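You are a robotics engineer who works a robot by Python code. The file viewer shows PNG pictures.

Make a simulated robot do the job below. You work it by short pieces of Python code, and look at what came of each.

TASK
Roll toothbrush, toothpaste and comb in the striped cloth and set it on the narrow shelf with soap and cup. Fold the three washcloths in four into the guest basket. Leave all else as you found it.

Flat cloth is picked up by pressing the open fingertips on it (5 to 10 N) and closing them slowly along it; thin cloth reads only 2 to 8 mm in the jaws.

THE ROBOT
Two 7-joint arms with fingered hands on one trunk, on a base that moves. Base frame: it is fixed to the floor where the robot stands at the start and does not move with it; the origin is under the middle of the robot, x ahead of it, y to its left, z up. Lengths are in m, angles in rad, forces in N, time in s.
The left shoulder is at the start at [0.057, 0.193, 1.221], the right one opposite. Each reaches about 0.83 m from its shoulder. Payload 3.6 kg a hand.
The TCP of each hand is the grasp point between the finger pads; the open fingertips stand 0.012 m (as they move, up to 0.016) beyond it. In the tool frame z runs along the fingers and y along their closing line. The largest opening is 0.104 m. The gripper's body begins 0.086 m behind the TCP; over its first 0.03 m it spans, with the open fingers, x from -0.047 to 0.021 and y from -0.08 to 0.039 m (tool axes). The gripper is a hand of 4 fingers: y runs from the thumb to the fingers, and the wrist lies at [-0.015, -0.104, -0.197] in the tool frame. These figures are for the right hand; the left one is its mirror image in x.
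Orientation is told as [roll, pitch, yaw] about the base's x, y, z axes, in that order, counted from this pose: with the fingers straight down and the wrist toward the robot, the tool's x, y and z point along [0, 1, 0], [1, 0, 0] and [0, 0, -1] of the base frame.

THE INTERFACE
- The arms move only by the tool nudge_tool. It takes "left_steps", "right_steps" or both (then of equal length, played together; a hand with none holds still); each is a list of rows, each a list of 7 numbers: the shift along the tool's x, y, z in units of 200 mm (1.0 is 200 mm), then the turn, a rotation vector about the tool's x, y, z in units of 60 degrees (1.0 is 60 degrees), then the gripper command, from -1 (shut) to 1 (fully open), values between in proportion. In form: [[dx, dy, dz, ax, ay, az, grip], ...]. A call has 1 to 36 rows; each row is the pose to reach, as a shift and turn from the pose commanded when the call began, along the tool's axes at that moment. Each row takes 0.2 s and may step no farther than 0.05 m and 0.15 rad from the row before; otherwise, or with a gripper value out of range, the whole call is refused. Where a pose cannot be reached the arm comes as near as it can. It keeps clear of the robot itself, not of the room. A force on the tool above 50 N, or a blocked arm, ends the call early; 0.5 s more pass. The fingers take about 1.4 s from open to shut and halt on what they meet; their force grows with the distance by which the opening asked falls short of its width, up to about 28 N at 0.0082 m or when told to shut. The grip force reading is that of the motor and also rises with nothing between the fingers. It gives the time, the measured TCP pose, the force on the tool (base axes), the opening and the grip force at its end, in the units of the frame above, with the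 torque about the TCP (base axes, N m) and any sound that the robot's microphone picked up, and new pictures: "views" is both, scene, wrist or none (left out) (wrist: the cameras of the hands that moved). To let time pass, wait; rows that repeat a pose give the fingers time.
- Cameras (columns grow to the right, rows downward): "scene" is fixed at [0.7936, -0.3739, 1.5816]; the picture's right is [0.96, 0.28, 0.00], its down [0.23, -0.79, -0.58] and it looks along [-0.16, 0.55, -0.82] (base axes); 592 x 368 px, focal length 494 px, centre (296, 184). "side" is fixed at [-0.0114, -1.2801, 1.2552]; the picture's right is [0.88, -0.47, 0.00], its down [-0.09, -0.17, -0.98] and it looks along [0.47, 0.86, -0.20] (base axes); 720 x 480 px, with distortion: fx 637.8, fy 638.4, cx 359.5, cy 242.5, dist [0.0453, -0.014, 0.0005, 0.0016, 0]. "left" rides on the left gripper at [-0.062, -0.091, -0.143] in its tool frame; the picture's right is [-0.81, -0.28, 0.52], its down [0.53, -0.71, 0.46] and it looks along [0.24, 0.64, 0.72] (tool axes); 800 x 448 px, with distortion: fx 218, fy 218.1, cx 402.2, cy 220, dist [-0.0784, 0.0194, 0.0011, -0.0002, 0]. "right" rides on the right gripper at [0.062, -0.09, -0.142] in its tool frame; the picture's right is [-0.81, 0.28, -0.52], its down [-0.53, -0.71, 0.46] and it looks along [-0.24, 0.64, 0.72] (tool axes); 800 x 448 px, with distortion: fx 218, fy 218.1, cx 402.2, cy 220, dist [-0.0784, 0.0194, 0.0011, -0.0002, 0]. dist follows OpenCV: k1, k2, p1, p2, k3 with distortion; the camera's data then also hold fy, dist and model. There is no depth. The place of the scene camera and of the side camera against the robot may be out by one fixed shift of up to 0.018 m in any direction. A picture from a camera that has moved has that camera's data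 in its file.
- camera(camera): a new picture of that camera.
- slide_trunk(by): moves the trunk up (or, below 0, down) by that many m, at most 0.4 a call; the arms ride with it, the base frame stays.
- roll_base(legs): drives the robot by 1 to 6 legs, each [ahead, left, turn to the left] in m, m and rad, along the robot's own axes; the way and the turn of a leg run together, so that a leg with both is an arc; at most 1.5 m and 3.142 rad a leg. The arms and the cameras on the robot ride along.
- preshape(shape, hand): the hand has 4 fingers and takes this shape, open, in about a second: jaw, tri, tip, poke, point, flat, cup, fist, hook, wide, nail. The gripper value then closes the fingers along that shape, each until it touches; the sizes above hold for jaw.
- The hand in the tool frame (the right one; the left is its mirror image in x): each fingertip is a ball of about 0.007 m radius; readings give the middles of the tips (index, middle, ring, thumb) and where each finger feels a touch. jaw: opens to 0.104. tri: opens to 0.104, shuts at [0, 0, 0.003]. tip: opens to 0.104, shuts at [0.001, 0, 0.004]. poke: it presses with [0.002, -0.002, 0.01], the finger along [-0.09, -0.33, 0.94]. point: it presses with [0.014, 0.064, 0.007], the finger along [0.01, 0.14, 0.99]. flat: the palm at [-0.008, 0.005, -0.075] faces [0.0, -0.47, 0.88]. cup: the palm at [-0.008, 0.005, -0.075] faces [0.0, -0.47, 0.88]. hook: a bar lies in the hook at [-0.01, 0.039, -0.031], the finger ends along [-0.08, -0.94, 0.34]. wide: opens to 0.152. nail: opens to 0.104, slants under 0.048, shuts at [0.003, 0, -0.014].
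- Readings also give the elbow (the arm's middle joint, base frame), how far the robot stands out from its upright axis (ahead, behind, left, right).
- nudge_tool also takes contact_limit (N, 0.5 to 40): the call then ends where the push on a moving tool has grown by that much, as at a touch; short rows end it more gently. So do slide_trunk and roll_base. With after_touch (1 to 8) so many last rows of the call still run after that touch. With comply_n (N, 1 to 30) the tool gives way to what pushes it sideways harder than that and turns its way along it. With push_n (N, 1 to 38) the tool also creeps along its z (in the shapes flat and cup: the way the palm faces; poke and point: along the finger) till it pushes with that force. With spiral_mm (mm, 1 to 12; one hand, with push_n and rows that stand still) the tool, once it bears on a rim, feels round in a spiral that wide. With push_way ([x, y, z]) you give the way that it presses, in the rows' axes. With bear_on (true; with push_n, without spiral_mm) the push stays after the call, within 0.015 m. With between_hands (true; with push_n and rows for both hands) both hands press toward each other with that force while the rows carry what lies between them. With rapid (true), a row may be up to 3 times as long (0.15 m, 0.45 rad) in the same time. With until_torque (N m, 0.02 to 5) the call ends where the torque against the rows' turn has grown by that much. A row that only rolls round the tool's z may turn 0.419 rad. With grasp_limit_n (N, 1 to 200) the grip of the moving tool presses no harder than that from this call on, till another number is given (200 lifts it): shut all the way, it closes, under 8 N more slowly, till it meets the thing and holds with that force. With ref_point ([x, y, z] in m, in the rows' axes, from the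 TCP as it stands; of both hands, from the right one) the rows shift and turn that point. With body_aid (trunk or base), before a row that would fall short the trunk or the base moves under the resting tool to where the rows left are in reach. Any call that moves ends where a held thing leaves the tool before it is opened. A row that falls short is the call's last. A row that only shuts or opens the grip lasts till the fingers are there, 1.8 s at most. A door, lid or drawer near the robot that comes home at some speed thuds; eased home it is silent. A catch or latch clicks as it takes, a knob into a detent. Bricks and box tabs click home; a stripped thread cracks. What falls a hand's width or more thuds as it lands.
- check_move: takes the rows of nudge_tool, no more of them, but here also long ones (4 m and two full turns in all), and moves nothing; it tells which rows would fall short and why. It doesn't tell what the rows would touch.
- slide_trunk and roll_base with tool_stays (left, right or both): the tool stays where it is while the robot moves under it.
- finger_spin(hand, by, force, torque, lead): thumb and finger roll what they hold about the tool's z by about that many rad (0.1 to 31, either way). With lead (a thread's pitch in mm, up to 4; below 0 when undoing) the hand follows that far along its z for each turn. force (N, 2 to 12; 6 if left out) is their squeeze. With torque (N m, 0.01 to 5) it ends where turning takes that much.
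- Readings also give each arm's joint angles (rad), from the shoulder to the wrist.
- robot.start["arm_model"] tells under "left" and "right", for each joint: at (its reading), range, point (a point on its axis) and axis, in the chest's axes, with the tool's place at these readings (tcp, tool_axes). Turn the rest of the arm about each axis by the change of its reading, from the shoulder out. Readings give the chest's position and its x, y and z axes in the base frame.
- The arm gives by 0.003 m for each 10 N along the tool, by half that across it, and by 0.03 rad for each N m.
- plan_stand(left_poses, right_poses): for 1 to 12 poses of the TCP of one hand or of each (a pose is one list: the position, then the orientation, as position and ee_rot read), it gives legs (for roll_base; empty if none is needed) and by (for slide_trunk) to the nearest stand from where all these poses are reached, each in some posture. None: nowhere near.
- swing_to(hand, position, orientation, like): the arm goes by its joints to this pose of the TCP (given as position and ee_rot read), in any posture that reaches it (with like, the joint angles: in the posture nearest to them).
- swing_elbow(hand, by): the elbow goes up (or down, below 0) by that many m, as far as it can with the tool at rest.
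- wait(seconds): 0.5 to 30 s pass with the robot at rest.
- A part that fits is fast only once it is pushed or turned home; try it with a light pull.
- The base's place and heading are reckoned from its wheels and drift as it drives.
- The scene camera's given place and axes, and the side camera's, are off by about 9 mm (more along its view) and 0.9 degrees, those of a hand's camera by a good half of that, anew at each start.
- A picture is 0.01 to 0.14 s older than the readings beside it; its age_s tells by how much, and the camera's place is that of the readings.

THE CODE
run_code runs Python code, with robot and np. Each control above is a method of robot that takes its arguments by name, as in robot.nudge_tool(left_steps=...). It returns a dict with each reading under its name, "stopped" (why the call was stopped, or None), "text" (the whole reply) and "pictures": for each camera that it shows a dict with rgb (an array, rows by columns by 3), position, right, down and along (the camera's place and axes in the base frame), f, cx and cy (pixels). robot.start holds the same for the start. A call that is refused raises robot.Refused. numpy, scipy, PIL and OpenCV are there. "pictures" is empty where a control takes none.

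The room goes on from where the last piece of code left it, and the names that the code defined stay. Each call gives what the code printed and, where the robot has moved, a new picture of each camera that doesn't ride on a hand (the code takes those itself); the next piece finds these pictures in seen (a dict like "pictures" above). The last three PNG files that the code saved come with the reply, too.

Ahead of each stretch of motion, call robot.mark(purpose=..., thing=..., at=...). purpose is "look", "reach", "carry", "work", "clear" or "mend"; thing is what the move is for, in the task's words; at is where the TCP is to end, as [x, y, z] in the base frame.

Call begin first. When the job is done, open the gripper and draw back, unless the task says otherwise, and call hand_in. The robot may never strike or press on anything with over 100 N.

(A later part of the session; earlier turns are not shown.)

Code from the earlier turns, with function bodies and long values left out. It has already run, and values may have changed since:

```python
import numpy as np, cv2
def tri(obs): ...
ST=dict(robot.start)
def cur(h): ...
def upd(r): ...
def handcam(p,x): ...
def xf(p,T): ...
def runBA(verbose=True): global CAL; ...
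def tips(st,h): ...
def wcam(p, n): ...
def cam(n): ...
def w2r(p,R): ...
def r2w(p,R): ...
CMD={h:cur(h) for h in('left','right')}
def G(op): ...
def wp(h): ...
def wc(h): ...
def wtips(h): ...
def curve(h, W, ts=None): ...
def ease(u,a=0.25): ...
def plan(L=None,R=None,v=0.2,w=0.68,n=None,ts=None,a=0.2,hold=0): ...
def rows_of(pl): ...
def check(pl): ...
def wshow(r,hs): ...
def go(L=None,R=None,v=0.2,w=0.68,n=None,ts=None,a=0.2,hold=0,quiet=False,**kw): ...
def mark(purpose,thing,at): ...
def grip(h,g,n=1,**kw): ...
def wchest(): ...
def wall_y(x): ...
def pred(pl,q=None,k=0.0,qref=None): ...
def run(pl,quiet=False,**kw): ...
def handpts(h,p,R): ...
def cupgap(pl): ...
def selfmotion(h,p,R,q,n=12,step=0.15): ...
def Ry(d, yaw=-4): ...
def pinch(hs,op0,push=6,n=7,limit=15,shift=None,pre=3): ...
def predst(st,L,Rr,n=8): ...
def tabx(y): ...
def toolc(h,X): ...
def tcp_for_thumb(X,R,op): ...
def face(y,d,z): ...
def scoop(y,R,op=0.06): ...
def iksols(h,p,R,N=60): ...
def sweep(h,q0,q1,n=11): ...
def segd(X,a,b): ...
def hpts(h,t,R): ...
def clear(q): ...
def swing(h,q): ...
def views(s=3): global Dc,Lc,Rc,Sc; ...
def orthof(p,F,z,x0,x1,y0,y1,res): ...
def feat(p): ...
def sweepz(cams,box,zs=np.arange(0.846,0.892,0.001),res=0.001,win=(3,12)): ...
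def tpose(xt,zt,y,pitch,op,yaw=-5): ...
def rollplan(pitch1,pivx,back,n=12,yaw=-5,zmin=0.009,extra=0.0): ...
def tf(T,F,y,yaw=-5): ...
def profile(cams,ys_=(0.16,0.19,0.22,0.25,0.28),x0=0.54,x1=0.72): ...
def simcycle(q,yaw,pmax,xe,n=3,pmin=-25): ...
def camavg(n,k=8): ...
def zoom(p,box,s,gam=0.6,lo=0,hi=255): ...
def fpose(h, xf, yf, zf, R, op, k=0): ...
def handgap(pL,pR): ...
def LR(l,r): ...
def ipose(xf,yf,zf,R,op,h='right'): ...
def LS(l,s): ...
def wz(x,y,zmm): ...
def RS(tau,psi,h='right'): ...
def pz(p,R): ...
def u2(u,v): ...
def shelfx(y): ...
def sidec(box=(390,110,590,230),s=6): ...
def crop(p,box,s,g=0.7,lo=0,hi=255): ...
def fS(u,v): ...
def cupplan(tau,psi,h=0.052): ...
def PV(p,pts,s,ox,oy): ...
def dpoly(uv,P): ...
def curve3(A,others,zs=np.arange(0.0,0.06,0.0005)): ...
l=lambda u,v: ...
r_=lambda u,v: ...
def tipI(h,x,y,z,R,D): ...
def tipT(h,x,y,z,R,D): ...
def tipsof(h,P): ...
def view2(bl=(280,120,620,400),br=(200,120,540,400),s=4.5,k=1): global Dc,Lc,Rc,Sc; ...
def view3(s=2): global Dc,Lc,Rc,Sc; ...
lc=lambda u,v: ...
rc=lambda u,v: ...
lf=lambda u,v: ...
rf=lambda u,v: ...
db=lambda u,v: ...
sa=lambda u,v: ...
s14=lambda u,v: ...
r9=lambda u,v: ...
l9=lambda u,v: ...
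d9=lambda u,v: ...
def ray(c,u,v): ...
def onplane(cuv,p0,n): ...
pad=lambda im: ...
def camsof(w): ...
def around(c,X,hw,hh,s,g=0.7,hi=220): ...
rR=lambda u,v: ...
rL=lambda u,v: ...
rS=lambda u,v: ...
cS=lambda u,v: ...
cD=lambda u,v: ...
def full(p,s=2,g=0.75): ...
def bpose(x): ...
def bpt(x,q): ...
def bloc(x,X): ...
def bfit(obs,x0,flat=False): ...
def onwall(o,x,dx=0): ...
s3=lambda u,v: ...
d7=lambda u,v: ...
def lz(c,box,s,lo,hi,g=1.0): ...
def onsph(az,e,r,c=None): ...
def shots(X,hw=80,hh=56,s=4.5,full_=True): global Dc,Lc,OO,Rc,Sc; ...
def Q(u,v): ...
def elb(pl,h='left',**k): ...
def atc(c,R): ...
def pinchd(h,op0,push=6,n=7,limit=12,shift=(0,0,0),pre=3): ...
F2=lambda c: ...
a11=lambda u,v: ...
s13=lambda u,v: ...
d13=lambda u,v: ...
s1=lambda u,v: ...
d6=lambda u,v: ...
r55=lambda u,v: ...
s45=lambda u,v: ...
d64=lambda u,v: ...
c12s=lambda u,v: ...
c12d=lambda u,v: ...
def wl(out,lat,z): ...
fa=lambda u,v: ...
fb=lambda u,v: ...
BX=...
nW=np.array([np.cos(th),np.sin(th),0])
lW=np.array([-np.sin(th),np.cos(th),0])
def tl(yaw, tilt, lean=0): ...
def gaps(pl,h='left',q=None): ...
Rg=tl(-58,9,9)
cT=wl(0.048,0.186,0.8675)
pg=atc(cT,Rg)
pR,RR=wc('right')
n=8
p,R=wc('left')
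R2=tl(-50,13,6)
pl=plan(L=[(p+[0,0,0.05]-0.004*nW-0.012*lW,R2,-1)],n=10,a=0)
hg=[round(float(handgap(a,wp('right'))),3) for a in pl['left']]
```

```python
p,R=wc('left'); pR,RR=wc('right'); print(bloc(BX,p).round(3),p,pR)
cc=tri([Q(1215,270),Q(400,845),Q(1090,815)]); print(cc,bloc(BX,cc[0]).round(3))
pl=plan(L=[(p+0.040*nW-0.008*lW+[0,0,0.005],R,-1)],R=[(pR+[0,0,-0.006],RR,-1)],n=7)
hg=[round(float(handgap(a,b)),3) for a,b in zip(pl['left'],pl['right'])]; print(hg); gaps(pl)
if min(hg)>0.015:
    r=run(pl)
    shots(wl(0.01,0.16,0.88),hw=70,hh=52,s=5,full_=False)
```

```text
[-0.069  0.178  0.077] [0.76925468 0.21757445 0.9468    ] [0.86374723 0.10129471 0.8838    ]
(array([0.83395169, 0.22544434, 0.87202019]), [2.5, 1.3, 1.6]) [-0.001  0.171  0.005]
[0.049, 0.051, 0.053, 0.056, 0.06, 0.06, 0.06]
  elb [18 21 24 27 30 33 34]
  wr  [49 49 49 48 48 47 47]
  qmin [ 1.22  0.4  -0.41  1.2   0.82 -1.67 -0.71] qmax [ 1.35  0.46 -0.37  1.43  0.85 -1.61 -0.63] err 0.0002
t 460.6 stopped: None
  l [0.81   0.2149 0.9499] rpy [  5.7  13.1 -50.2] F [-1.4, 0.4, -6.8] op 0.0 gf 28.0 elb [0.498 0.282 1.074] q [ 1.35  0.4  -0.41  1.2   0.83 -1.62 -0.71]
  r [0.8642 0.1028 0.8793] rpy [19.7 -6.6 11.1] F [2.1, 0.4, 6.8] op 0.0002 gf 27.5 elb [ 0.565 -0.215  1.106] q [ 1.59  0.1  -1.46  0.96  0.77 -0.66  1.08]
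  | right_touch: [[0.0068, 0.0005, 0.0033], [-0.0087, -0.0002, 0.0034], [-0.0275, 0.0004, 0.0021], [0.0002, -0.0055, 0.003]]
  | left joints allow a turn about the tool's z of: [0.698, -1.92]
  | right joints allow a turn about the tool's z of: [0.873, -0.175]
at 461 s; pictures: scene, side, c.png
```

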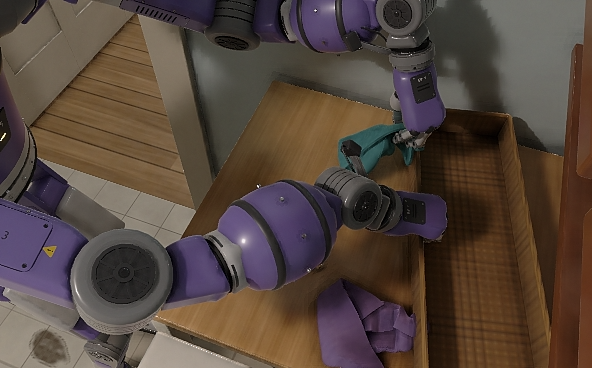

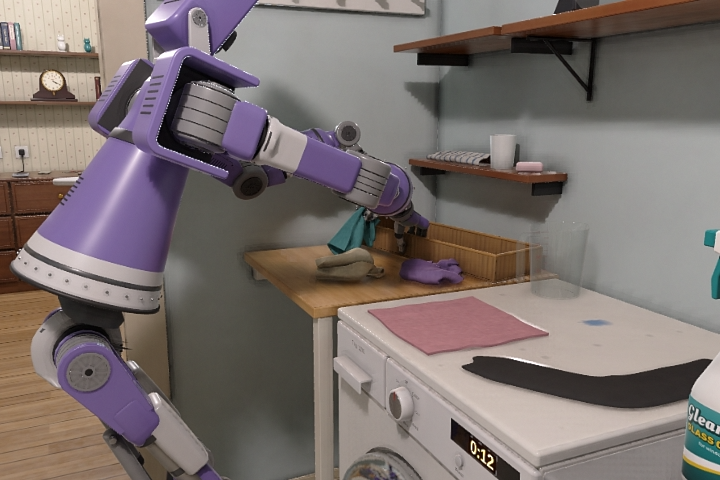

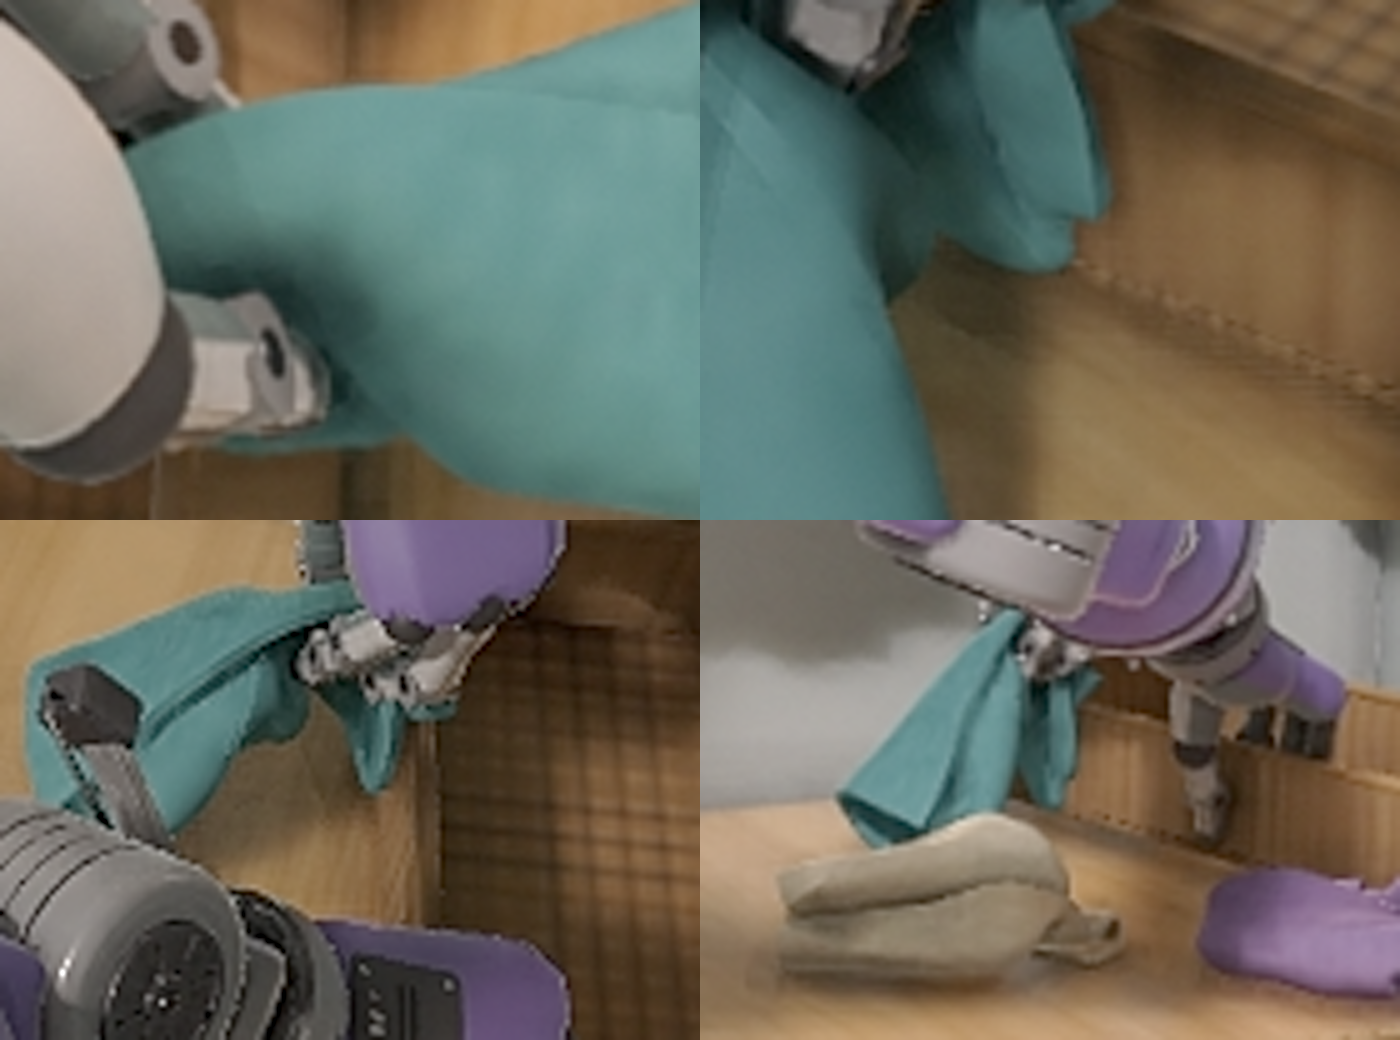

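```python
def pull(hp,hb,steps,dz=0.004,db=0.0015,fmax=24,pmax=36,d=None):
    peak=0
    for i in range(steps):
        p,R=wc(hp); pb,Rb=wc(hb); P=ST[hb+'_ft_force'][2]
        dd=np.array([0,0,1.]) if d is None else np.array(d)/np.linalg.norm(d)
        dbb=db if P<24 else 0
        r=run({hp:[(p+dd*dz/2,R,-1),(p+dd*dz,R,-1)],hb:[(pb-[0,0,dbb/2],Rb,-1),(pb-[0,0,dbb],Rb,-1)]},quiet=True)
        F=np.array(ST[hp+'_ft_force']); P=np.array(ST[hb+'_ft_force']); T=np.linalg.norm(F)
        print(i,'z %.4f'%wp(hp)[0][2],'F',F,'op',ST[hp+'_opening'],'| brace z %.4f'%wp(hb)[0][2],P,r['stopped'])
        peak=max(peak,T)
        if r['stopped'] or T>fmax or P[2]>pmax or (peak>6 and T<0.35*peak): break
pull('left','right',8)
shots(wl(0.01,0.16,0.89),hw=70,hh=52,s=5,full_=False)
```

```text
0 z 0.9535 F [-0.1  0.8 -7.6] op 0.0 | brace z 0.8794 [ 1.3 -1.   9.1] None
1 z 0.9580 F [ 0.1 -0.2 -9.3] op 0.0 | brace z 0.8814 [ 1.5 -0.3 11.1] None
2 z 0.9612 F [  0.2   0.7 -11.5] op 0.0 | brace z 0.8807 [ 0.5 -1.3 15.9] None
3 z 0.9641 F [  0.6   0.9 -14.3] op 0.0 | brace z 0.8823 [ 0.3 -3.6 18.5] None
4 z 0.9691 F [  0.5   1.3 -11.7] op 0.0 | brace z 0.8790 [-1.1 -2.1 17. ] None
5 z 0.9724 F [  0.2   2.8 -14.8] op 0.0 | brace z 0.8792 [-2.3 -2.2 20.3] None
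6 z 0.9775 F [  1.3   2.6 -16.1] op 0.0 | brace z 0.8794 [-1.5 -2.  21.7] None
7 z 0.9800 F [  1.2   2.7 -18.7] op 0.0 | brace z 0.8802 [-2.9 -3.8 25.2] None
at 467 s; pictures: scene, side, c.png
```

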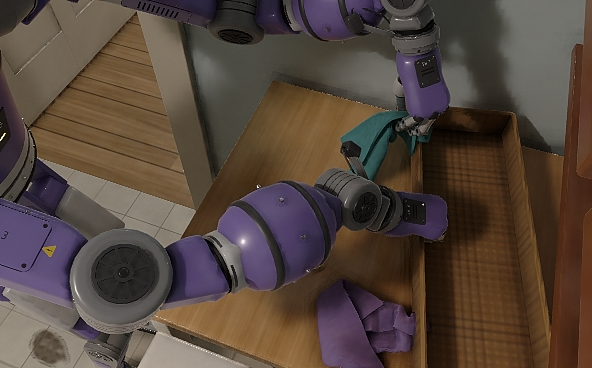

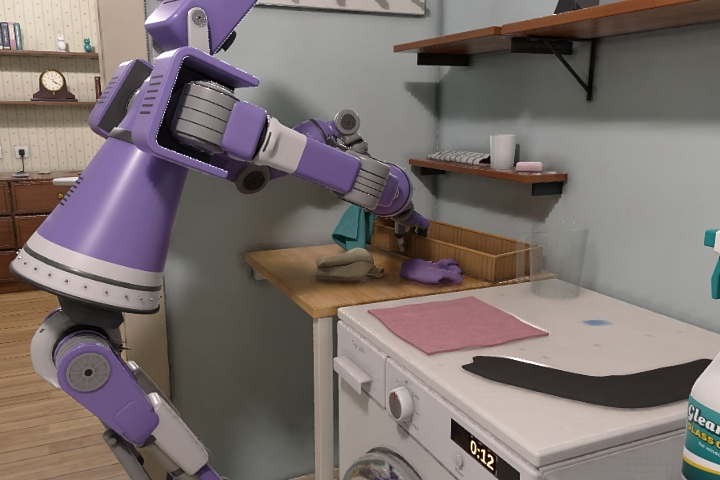

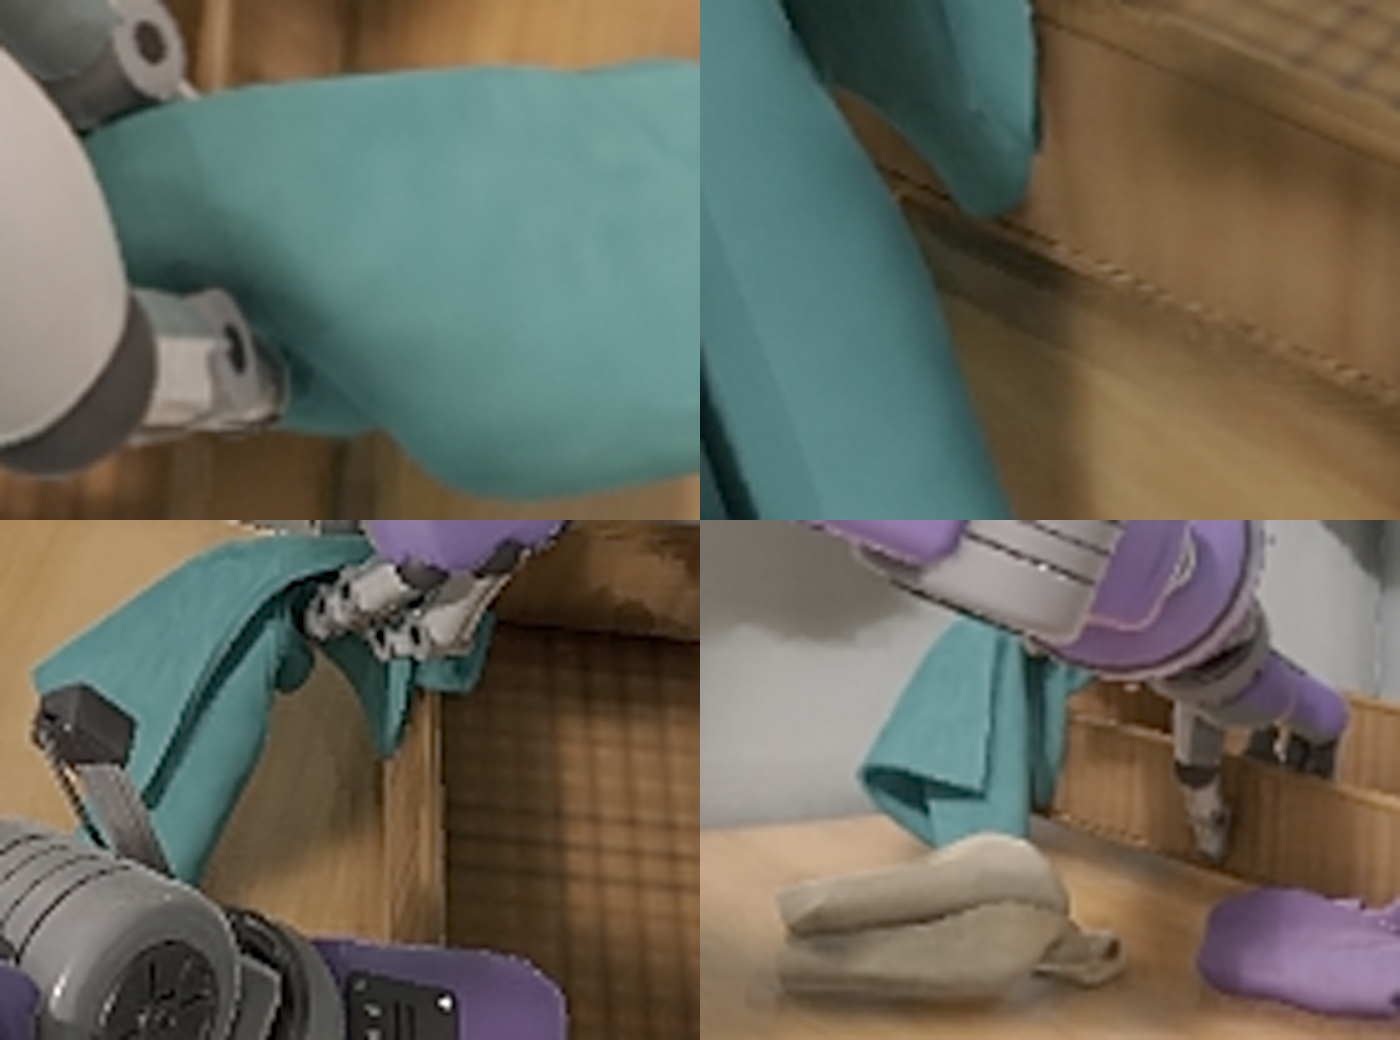

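```python
pull('left','right',5,fmax=26,pmax=37)
shots(wl(0.01,0.16,0.90),hw=70,hh=52,s=5,full_=False)
```

```text
0 z 0.9827 F [  1.8   3.4 -19.1] op 0.0 | brace z 0.8819 [-3.9 -4.7 27. ] None
1 z 0.9857 F [  2.8   3.4 -21.3] op 0.0 | brace z 0.8824 [-3.1 -5.  29. ] None
2 z 0.9892 F [  2.9   3.  -23.4] op 0.0 | brace z 0.8836 [-3.  -5.8 31.5] None
3 z 0.9997 F [  0.8   1.1 -12. ] op 0.0 | brace z 0.8735 [-0.9 -1.3 14. ] None
4 z 1.0030 F [ 1.   0.8 -7.1] op 0.0 | brace z 0.8742 [-0.8 -0.5 15.6] None
at 473 s; pictures: scene, side, c.png
```

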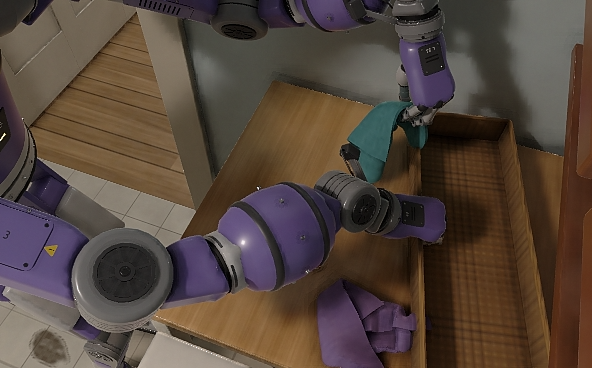

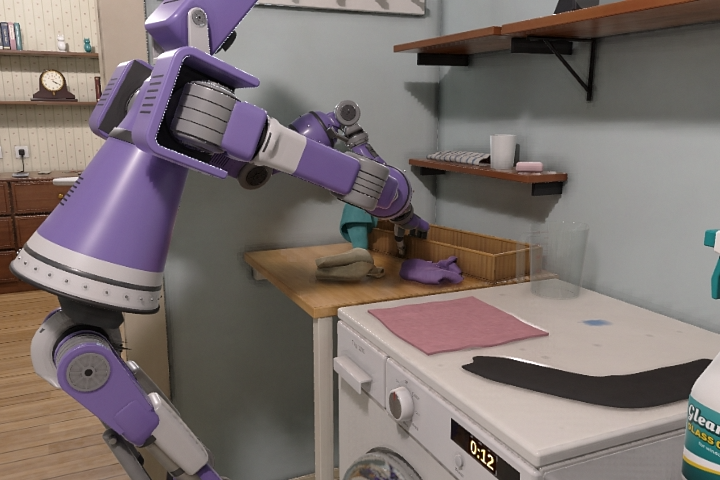

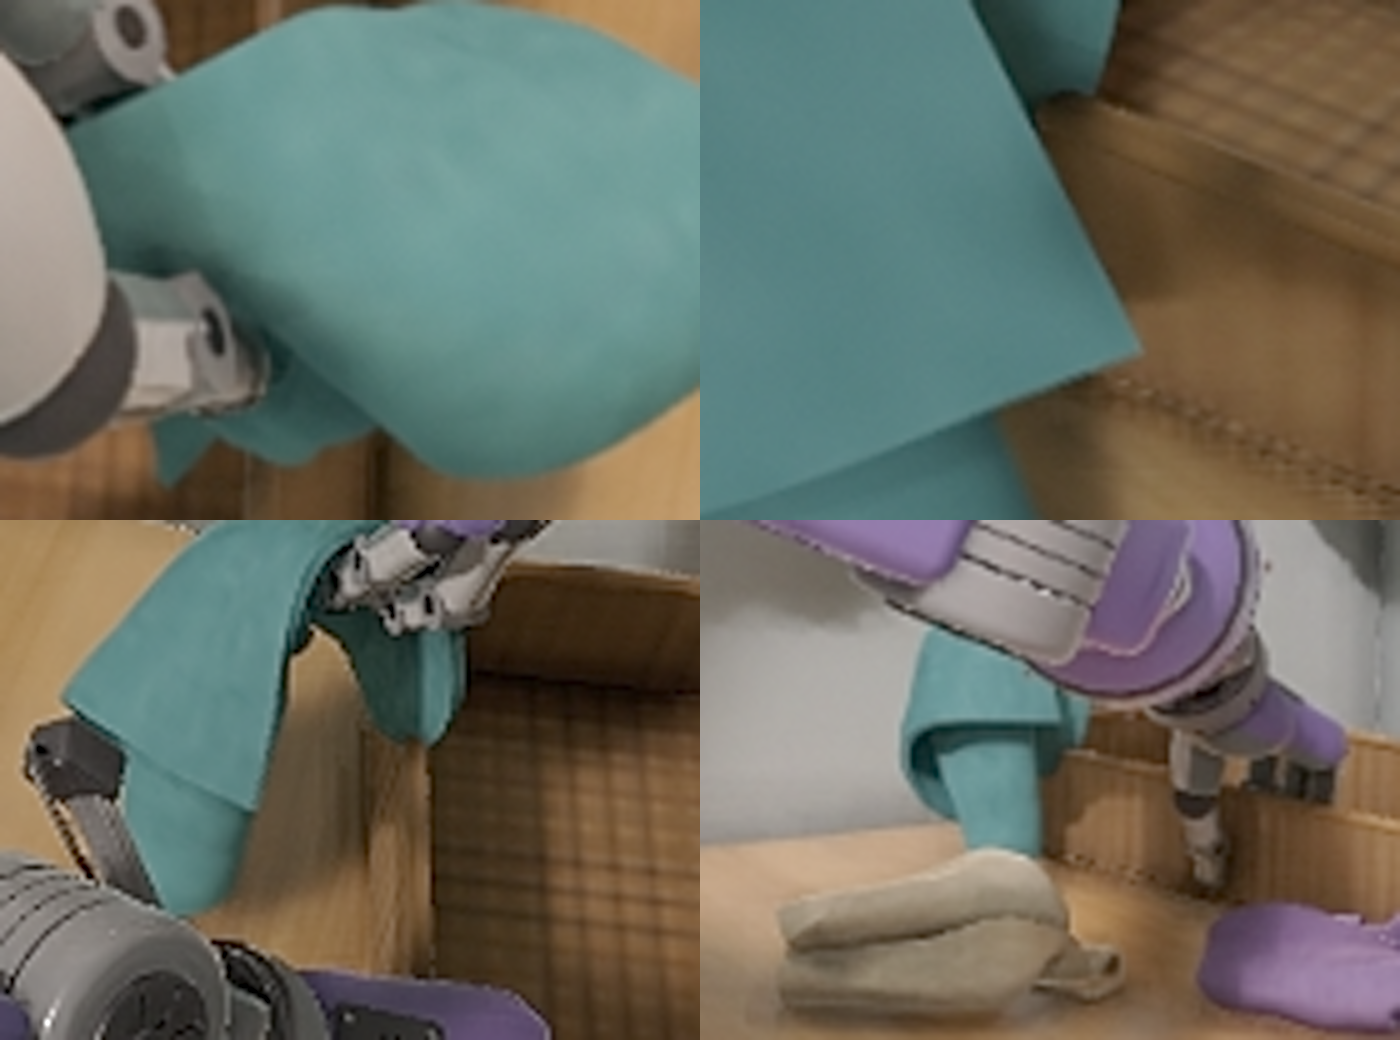

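```python
p,R=wc('left'); pR,RR=wc('right'); print(p,pR)
pl=plan(L=[(p+[0,0,0.035]-0.004*lW,tl(-46,13,6),-1)],R=[(pR+[0,0,0.0035],RR,-1)],n=7); gaps(pl)
r=run(pl,contact_limit=14)
shots(wl(0.01,0.16,0.93),hw=70,hh=52,s=5)
```

```text
[0.81004418 0.21710943 1.0038    ] [0.86374723 0.10129471 0.8643    ]
  elb [31 31 32 32 33 33 33]
  wr  [48 49 50 51 53 54 54]
  qmin [ 1.44  0.39 -0.4   1.23  0.83 -1.78 -0.66] qmax [ 1.49  0.4  -0.4   1.24  0.84 -1.72 -0.58] err 0.0000
t 475.6 stopped: None
  l [0.8113 0.2101 1.0402] rpy [  6.3  12.9 -45.8] F [-0.7, -0.2, 1.0] op 0.0 gf 27.7 elb [0.517 0.283 1.11 ] q [ 1.5   0.39 -0.4   1.24  0.82 -1.78 -0.57]
  r [0.8631 0.1017 0.8725] rpy [19.2 -6.9 11.2] F [-0.4, -0.6, 8.3] op 0.0005 gf 27.9 elb [ 0.565 -0.208  1.1  ] q [ 1.57  0.09 -1.46  0.93  0.76 -0.64  1.07]
  | right_touch: [[0.0052, 0.0007, 0.0027], [-0.0064, -0.0002, 0.0033], [-0.0303, 0.0006, 0.0036], [0.0015, -0.005, 0.0032]]
  | left joints allow a turn about the tool's z of: [0.698, -1.571]
  | right joints allow a turn about the tool's z of: [0.873, -0.175]
at 477 s; pictures: scene, side, c.png, a.png, b.png
```

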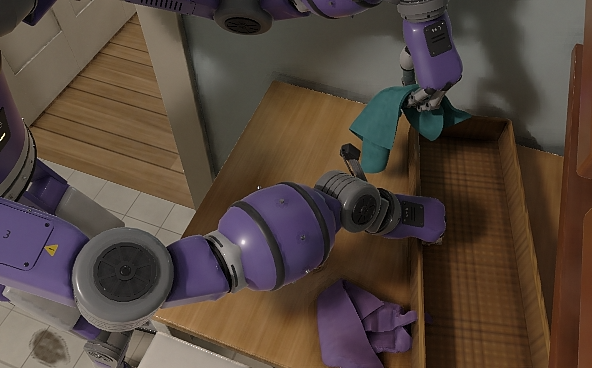

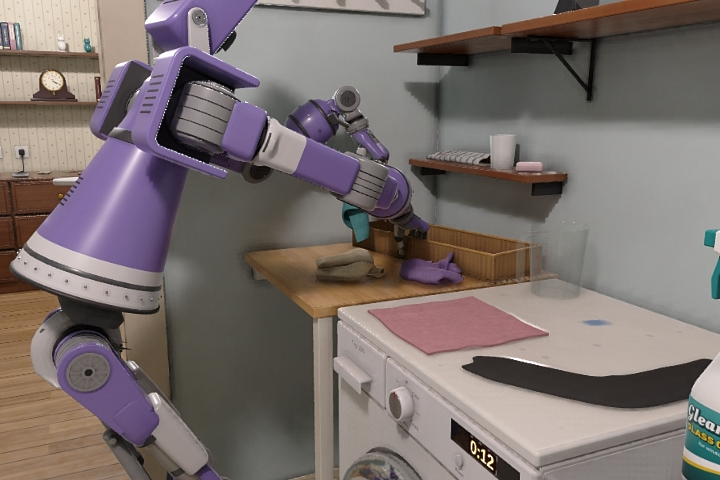

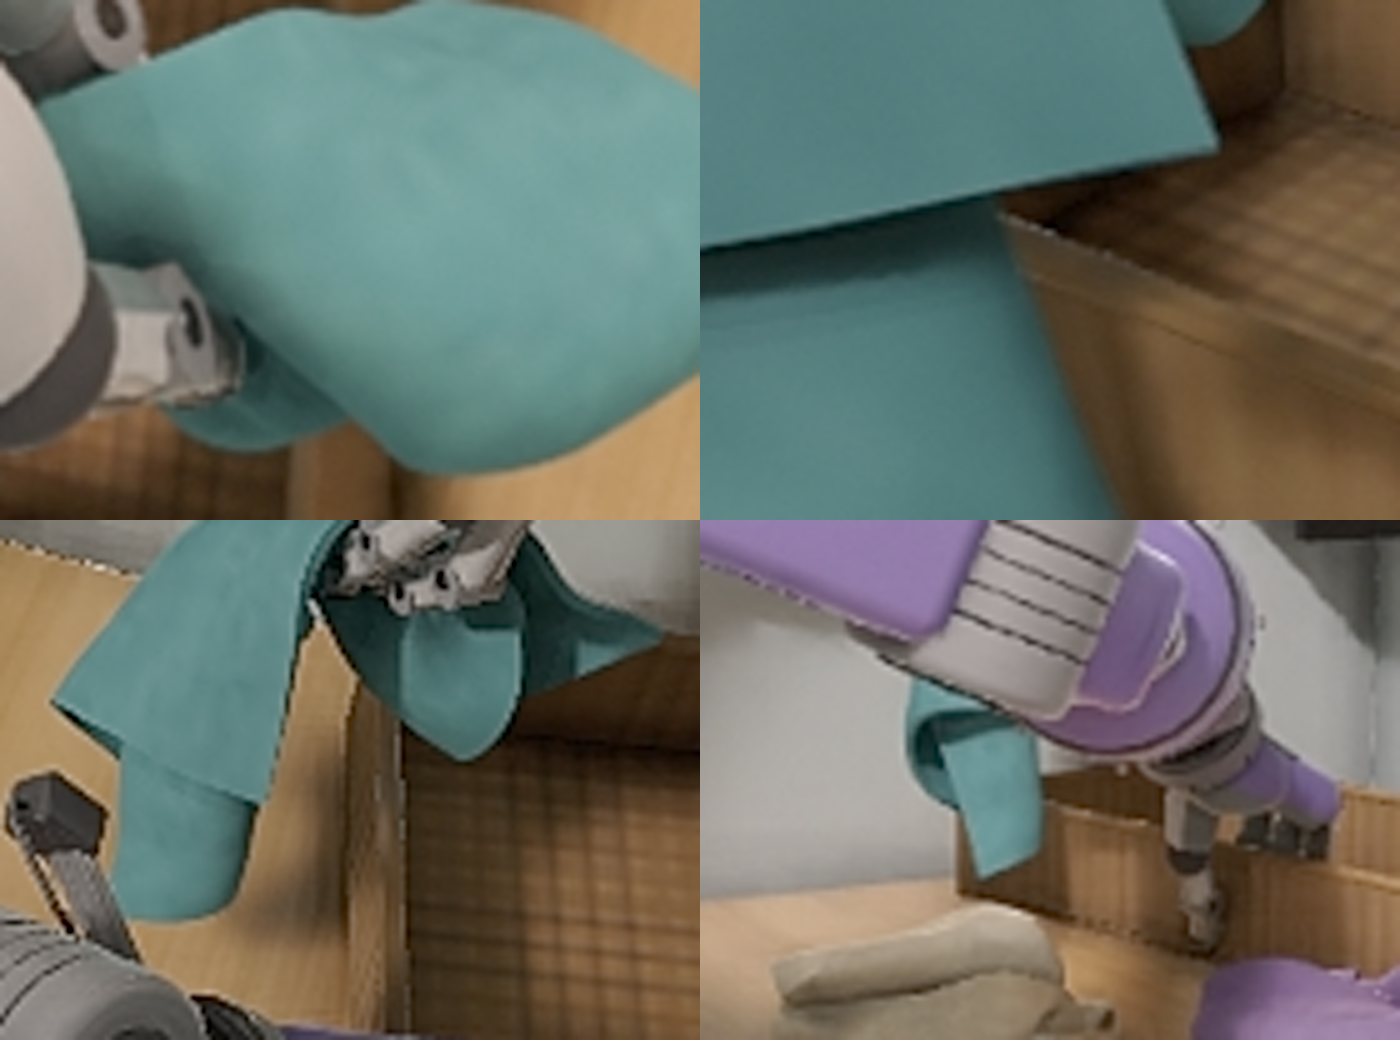

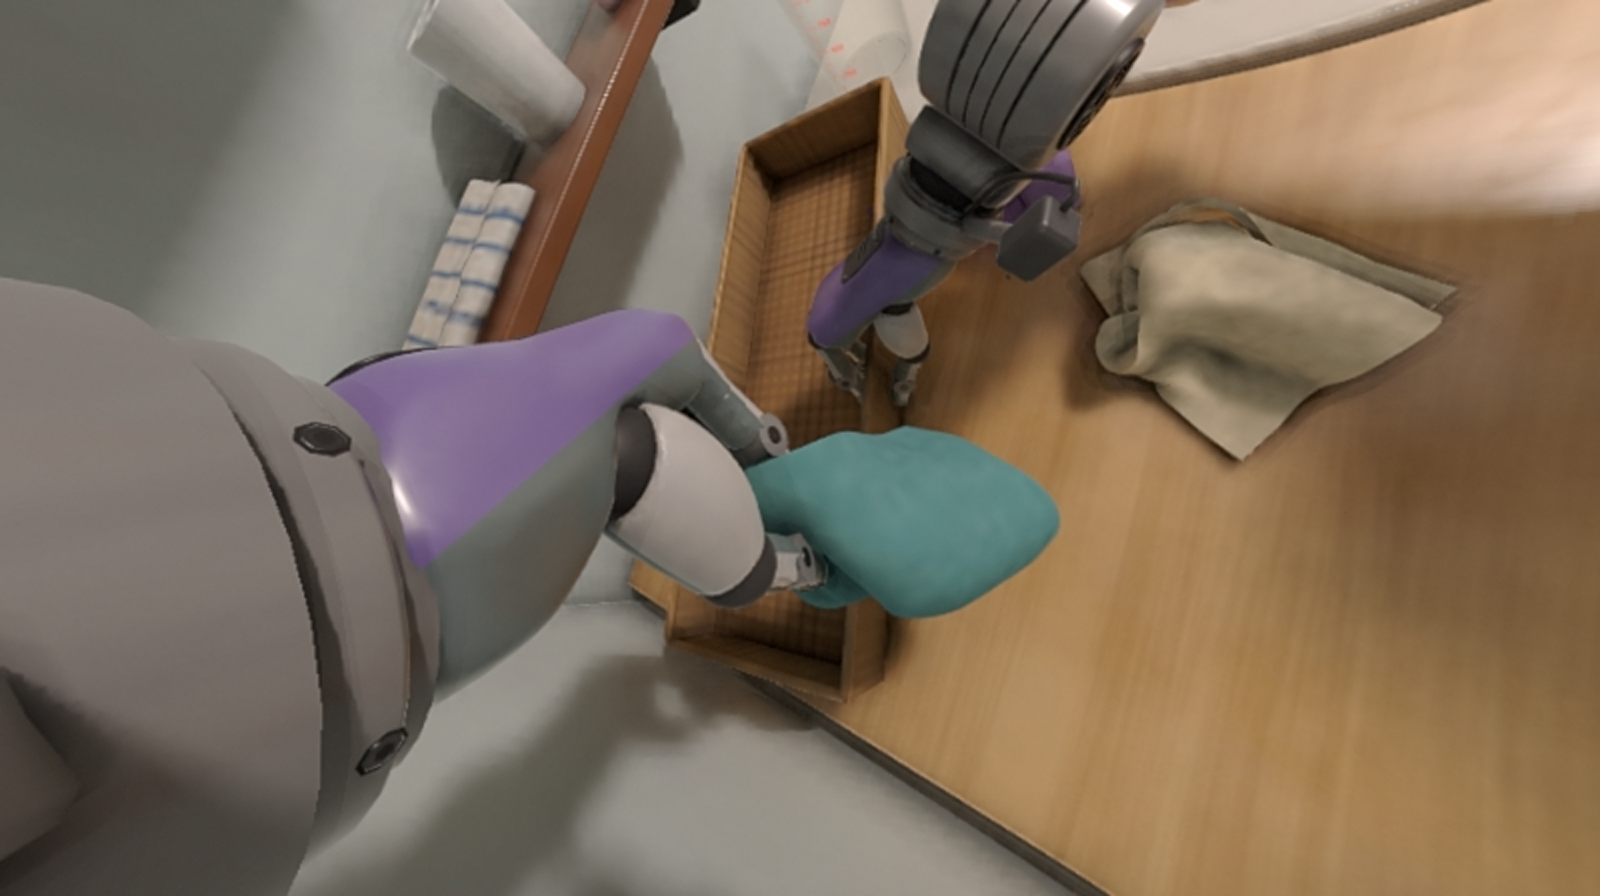

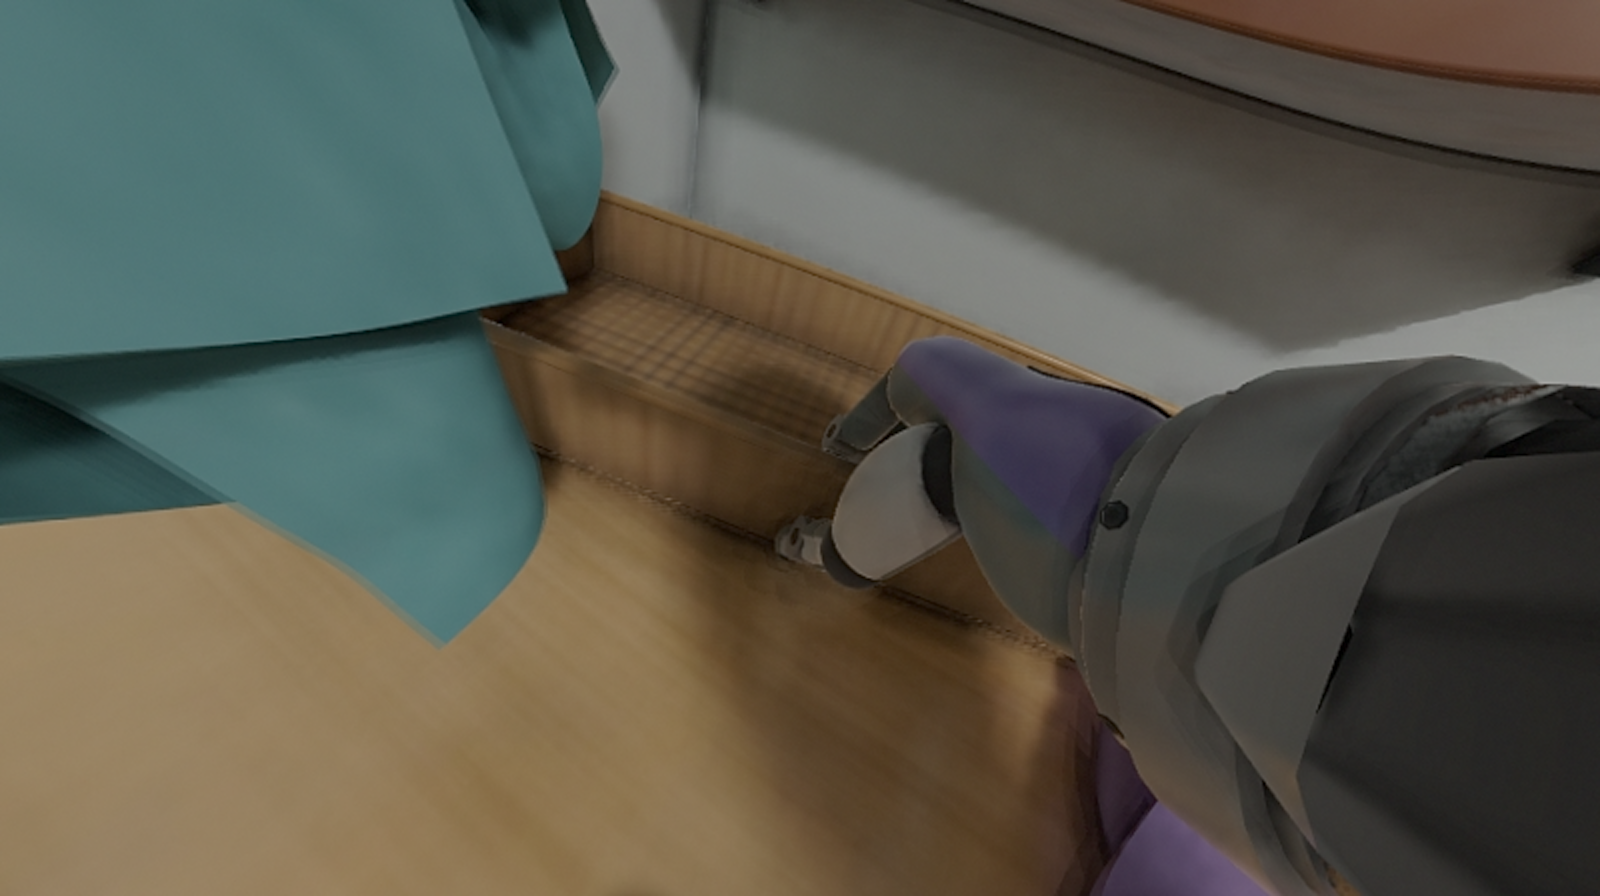

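```python
p,R=wc('left')
for yaw,tilt,lean in[(-40,13,6),(-30,10,6),(-35,15,0)]:
    R2=tl(yaw,tilt,lean)
    pl=plan(L=[(np.array([0.76,0.23,1.045]),tl(-42,13,6),-1),(np.array([0.69,0.25,1.0]),R2,-1),(np.array([0.70,0.255,0.93]),R2,-1),(np.array([0.725,0.255,0.875]),R2,-1)],v=0.12)
    print(yaw,tilt,lean); gaps(pl); print('  ',min(round(float(handgap(a,wp('right'))),3) for a in pl['left']))
```

```text
-40 13 6
  elb [ 34  30  24  16   8   1  -8 -15 -19 -20 -19 -18 -15 -12  -9  -5  -2   0
   1]
  wr  [57 55 52 48 45 41 38 35 32 30 28 26 25 25 24 24 24 23 23]
  qmin [ 0.92  0.39 -0.39  1.25  0.78 -1.92 -0.57] qmax [ 1.49  0.61 -0.19  1.85  0.92 -1.55 -0.34] err 0.0001
   0.071
-30 10 6
  elb [ 34  30  24  16   8   1  -7 -14 -18 -18 -17 -15 -13 -10  -6  -2   1   3
   4]
  wr  [57 55 52 48 45 42 40 38 36 34 32 31 29 29 29 28 28 27 27]
  qmin [ 0.87  0.39 -0.39  1.25  0.7  -1.91 -0.57] qmax [ 1.49  0.6  -0.15  1.91  0.87 -1.51 -0.19] err 0.0002
   0.074
-35 15 0
  elb [ 34  30  24  16   8   1  -5 -10 -13 -14 -14 -12 -10  -7  -4   0   3   5
   6]
  wr  [57 55 52 48 45 41 35 29 23 21 19 17 16 15 15 14 14 14 14]
  qmin [ 0.97  0.39 -0.39  1.25  0.79 -1.96 -0.57] qmax [ 1.49  0.58 -0.18  1.77  0.92 -1.61 -0.25] err 0.0001
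   0.074
at 477 s; pictures: none, as the robot has not moved
```

```python
for yaw,tilt,lean,y in[(-15,-10,8,0.245),(-20,-15,0,0.245),(-10,0,0,0.245),(-25,0,0,0.235),(-20,-5,-5,0.235)]:
    R2=tl(yaw,tilt,lean)
    pl=plan(L=[(np.array([0.77,0.22,1.045]),tl(-30,8,4),-1),(np.array([0.715,y,1.0]),R2,-1),(np.array([0.715,y,0.93]),R2,-1),(np.array([0.735,y,0.875]),R2,-1)],v=0.12)
    print(yaw,tilt,lean,y); gaps(pl); print('  ',min(round(float(handgap(a,wp('right'))),3) for a in pl['left']))
```

```text
-15 -10 8 0.245
  elb [34 31 27 21 15  9  0 -7 -8 -5 -2  3  7 12 17 20 23 23]
  wr  [57 56 55 53 51 48 47 47 48 49 49 49 49 49 48 48 48 48]
  qmin [ 0.6   0.39 -0.39  1.25  0.48 -1.83 -0.56] qmax [ 1.49  0.57 -0.04  2.11  0.82 -1.17  0.01] err 0.0001
   0.081
-20 -15 0 0.245
  elb [34 32 27 21 15  8 -1 -5 -2  3  8 14 20 26 31 34 36 37]
  wr  [57 58 58 56 51 44 31 19 10  6  6  6  6  6  6  5  5  5]
  qmin [ 0.56  0.39 -0.39  1.25  0.76 -1.83 -0.56] qmax [ 1.49  0.54  0.12  2.05  0.83 -1.13 -0.11] err 0.0001
   0.081
-10 0 0 0.245
  elb [34 31 26 20 14  7  1 -3 -3 -1  2  6 10 14 18 20 21]
  wr  [57 56 55 53 50 47 42 39 37 37 37 37 37 37 36 36 36]
  qmin [ 0.74  0.39 -0.39  1.25  0.56 -1.83 -0.56] qmax [ 1.49  0.54 -0.07  1.97  0.82 -1.38  0.1 ] err 0.0002
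   0.081
-25 0 0 0.235
  elb [34 32 28 23 17 11  3 -3 -5 -4 -1  2  5  9 13 16 18 19]
  wr  [57 57 57 56 53 48 38 28 22 21 21 21 21 21 21 20 20 20]
  qmin [ 0.78  0.39 -0.39  1.25  0.74 -1.83 -0.56] qmax [ 1.49  0.55 -0.06  1.9   0.85 -1.39 -0.13] err 0.0001
   0.077
-20 -5 -5 0.235
  elb [34 31 27 21 15  8  1 -1  1  4  8 13 17 22 26 28 29]
  wr  [58 58 58 55 51 43 28 14  9  9  9  9  8  8  8  7  7]
  qmin [ 0.71  0.39 -0.4   1.25  0.77 -1.83 -0.56] qmax [ 1.49  0.53  0.03  1.93  0.86 -1.33 -0.07] err 0.0002
   0.081
at 477 s; pictures: none, as the robot has not moved
```

```python
mark('carry','teal washcloth',[0.735,0.24,0.875])
r=upd(robot.swing_elbow(hand='left',by=-0.03)); CMD['left']=cur('left'); wshow(r,['left'])
R2=tl(-22,-5,5); y=0.24
pl=plan(L=[(np.array([0.77,0.22,1.04]),tl(-32,6,5),-1),(np.array([0.715,y,1.0]),R2,-1),(np.array([0.715,y,0.93]),R2,-1),(np.array([0.738,y,0.876]),R2,-1)],R=[(wc('right')[0]+[0,0,0.003],wc('right')[1],-1)],v=0.13)
o=gaps(pl); print(min(round(float(handgap(a,wp('right'))),3) for a in pl['left'])); check(pl)
```

```text
t 477.5 stopped: None
  l [0.8115 0.2099 1.0401] rpy [  5.9  12.8 -45.8] F [0.7, -0.7, -0.1] op 0.0 gf 28.2 elb [0.526 0.242 1.093] q [ 1.45  0.23 -0.14  1.23  0.55 -1.88 -0.71]
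  | right_touch: [[0.0053, 0.0007, 0.0027], [-0.0061, 0.0007, 0.0022], [-0.03, 0.0011, 0.0045], [0.0011, -0.0048, 0.0029]]
  elb [75 74 73 71 69 68 68 72 75 79 83 88 91 94 96 97 98]
  wr  [56 55 54 51 48 43 37 33 32 32 32 32 32 32 31 31 31]
  qmin [ 0.71  0.19 -0.13  1.24  0.47 -1.94 -0.7 ] qmax [ 1.45  0.26  0.18  2.    0.55 -1.44 -0.37] err 0.0002
0.079
check 17 rows: every row is in reach
at 478 s; pictures: scene, side
```

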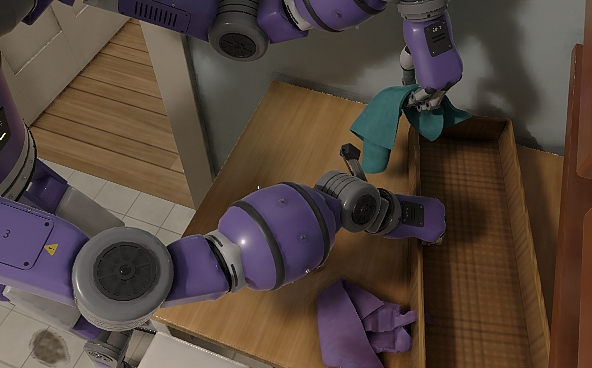

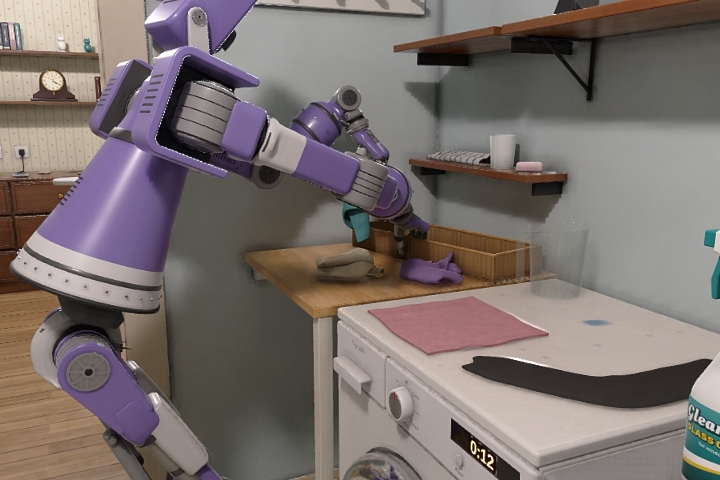

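```python
R2=tl(-42,9,9); y=0.255
pl=plan(L=[(np.array([0.76,0.23,1.035]),tl(-44,11,7),-1),(np.array([0.695,y,0.995]),R2,-1),(np.array([0.70,y,0.93]),R2,-1),(np.array([0.722,y,0.876]),R2,-1)],R=[(wc('right')[0]+[0,0,0.003],wc('right')[1],-1)],v=0.13)
o=gaps(pl); E=np.array([x[2][3] for x in o]); Wr=np.array([x[2][5] for x in o])
if (wall_y(E[:,0])-E[:,1]-0.07).min()>0.02 and (wall_y(Wr[:,0])-Wr[:,1]-0.065).min()>0.015:
    r=run(pl)
    shots(np.array([0.70,0.24,0.87]),hw=70,hh=52,s=5)
```

```text
elb [74 71 66 60 54 40 35 34 35 38 41 44 47 50 52 52]
  wr  [56 53 48 43 37 31 25 23 22 22 22 22 22 21 21 21]
  qmin [ 0.83  0.23 -0.13  1.25  0.56 -2.01 -0.76] qmax [ 1.44  0.39  0.05  1.88  0.7  -1.63 -0.6 ] err 0.0002
t 480.2 stopped: stopped in row 10 (left hand): the arm was blocked; the commanded pose is now the measured one
  l [0.6953 0.2555 0.9968] rpy [  8.8   9.6 -42.5] F [-0.1, -0.5, -0.7] op 0.0 gf 28.1 elb [0.412 0.358 1.037] q [ 1.03  0.66 -0.2   1.87  0.96 -1.78 -0.4 ]
  r [0.8633 0.1012 0.8731] rpy [19.  -7.  11.2] F [0.2, 1.0, 1.5] op 0.0005 gf 27.5 elb [ 0.564 -0.207  1.101] q [ 1.57  0.09 -1.46  0.95  0.75 -0.65  1.08]
  | right_touch: [[0.0043, 0.0014, 0.0029], [-0.0058, 0.0006, 0.0024], [-0.0281, 0.0014, 0.0027], [0.0008, -0.0036, 0.0028]]
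  | left joints allow a turn about the tool's z of: [2.793, -1.222]
  | right joints allow a turn about the tool's z of: [0.873, -0.175]
  | the left forearm leant on something, up to 12 N
  | stopped in row 10 (left hand): the arm was blocked; the commanded pose is now the measured one
at 481 s; pictures: scene, side, c.png, a.png, b.png
```

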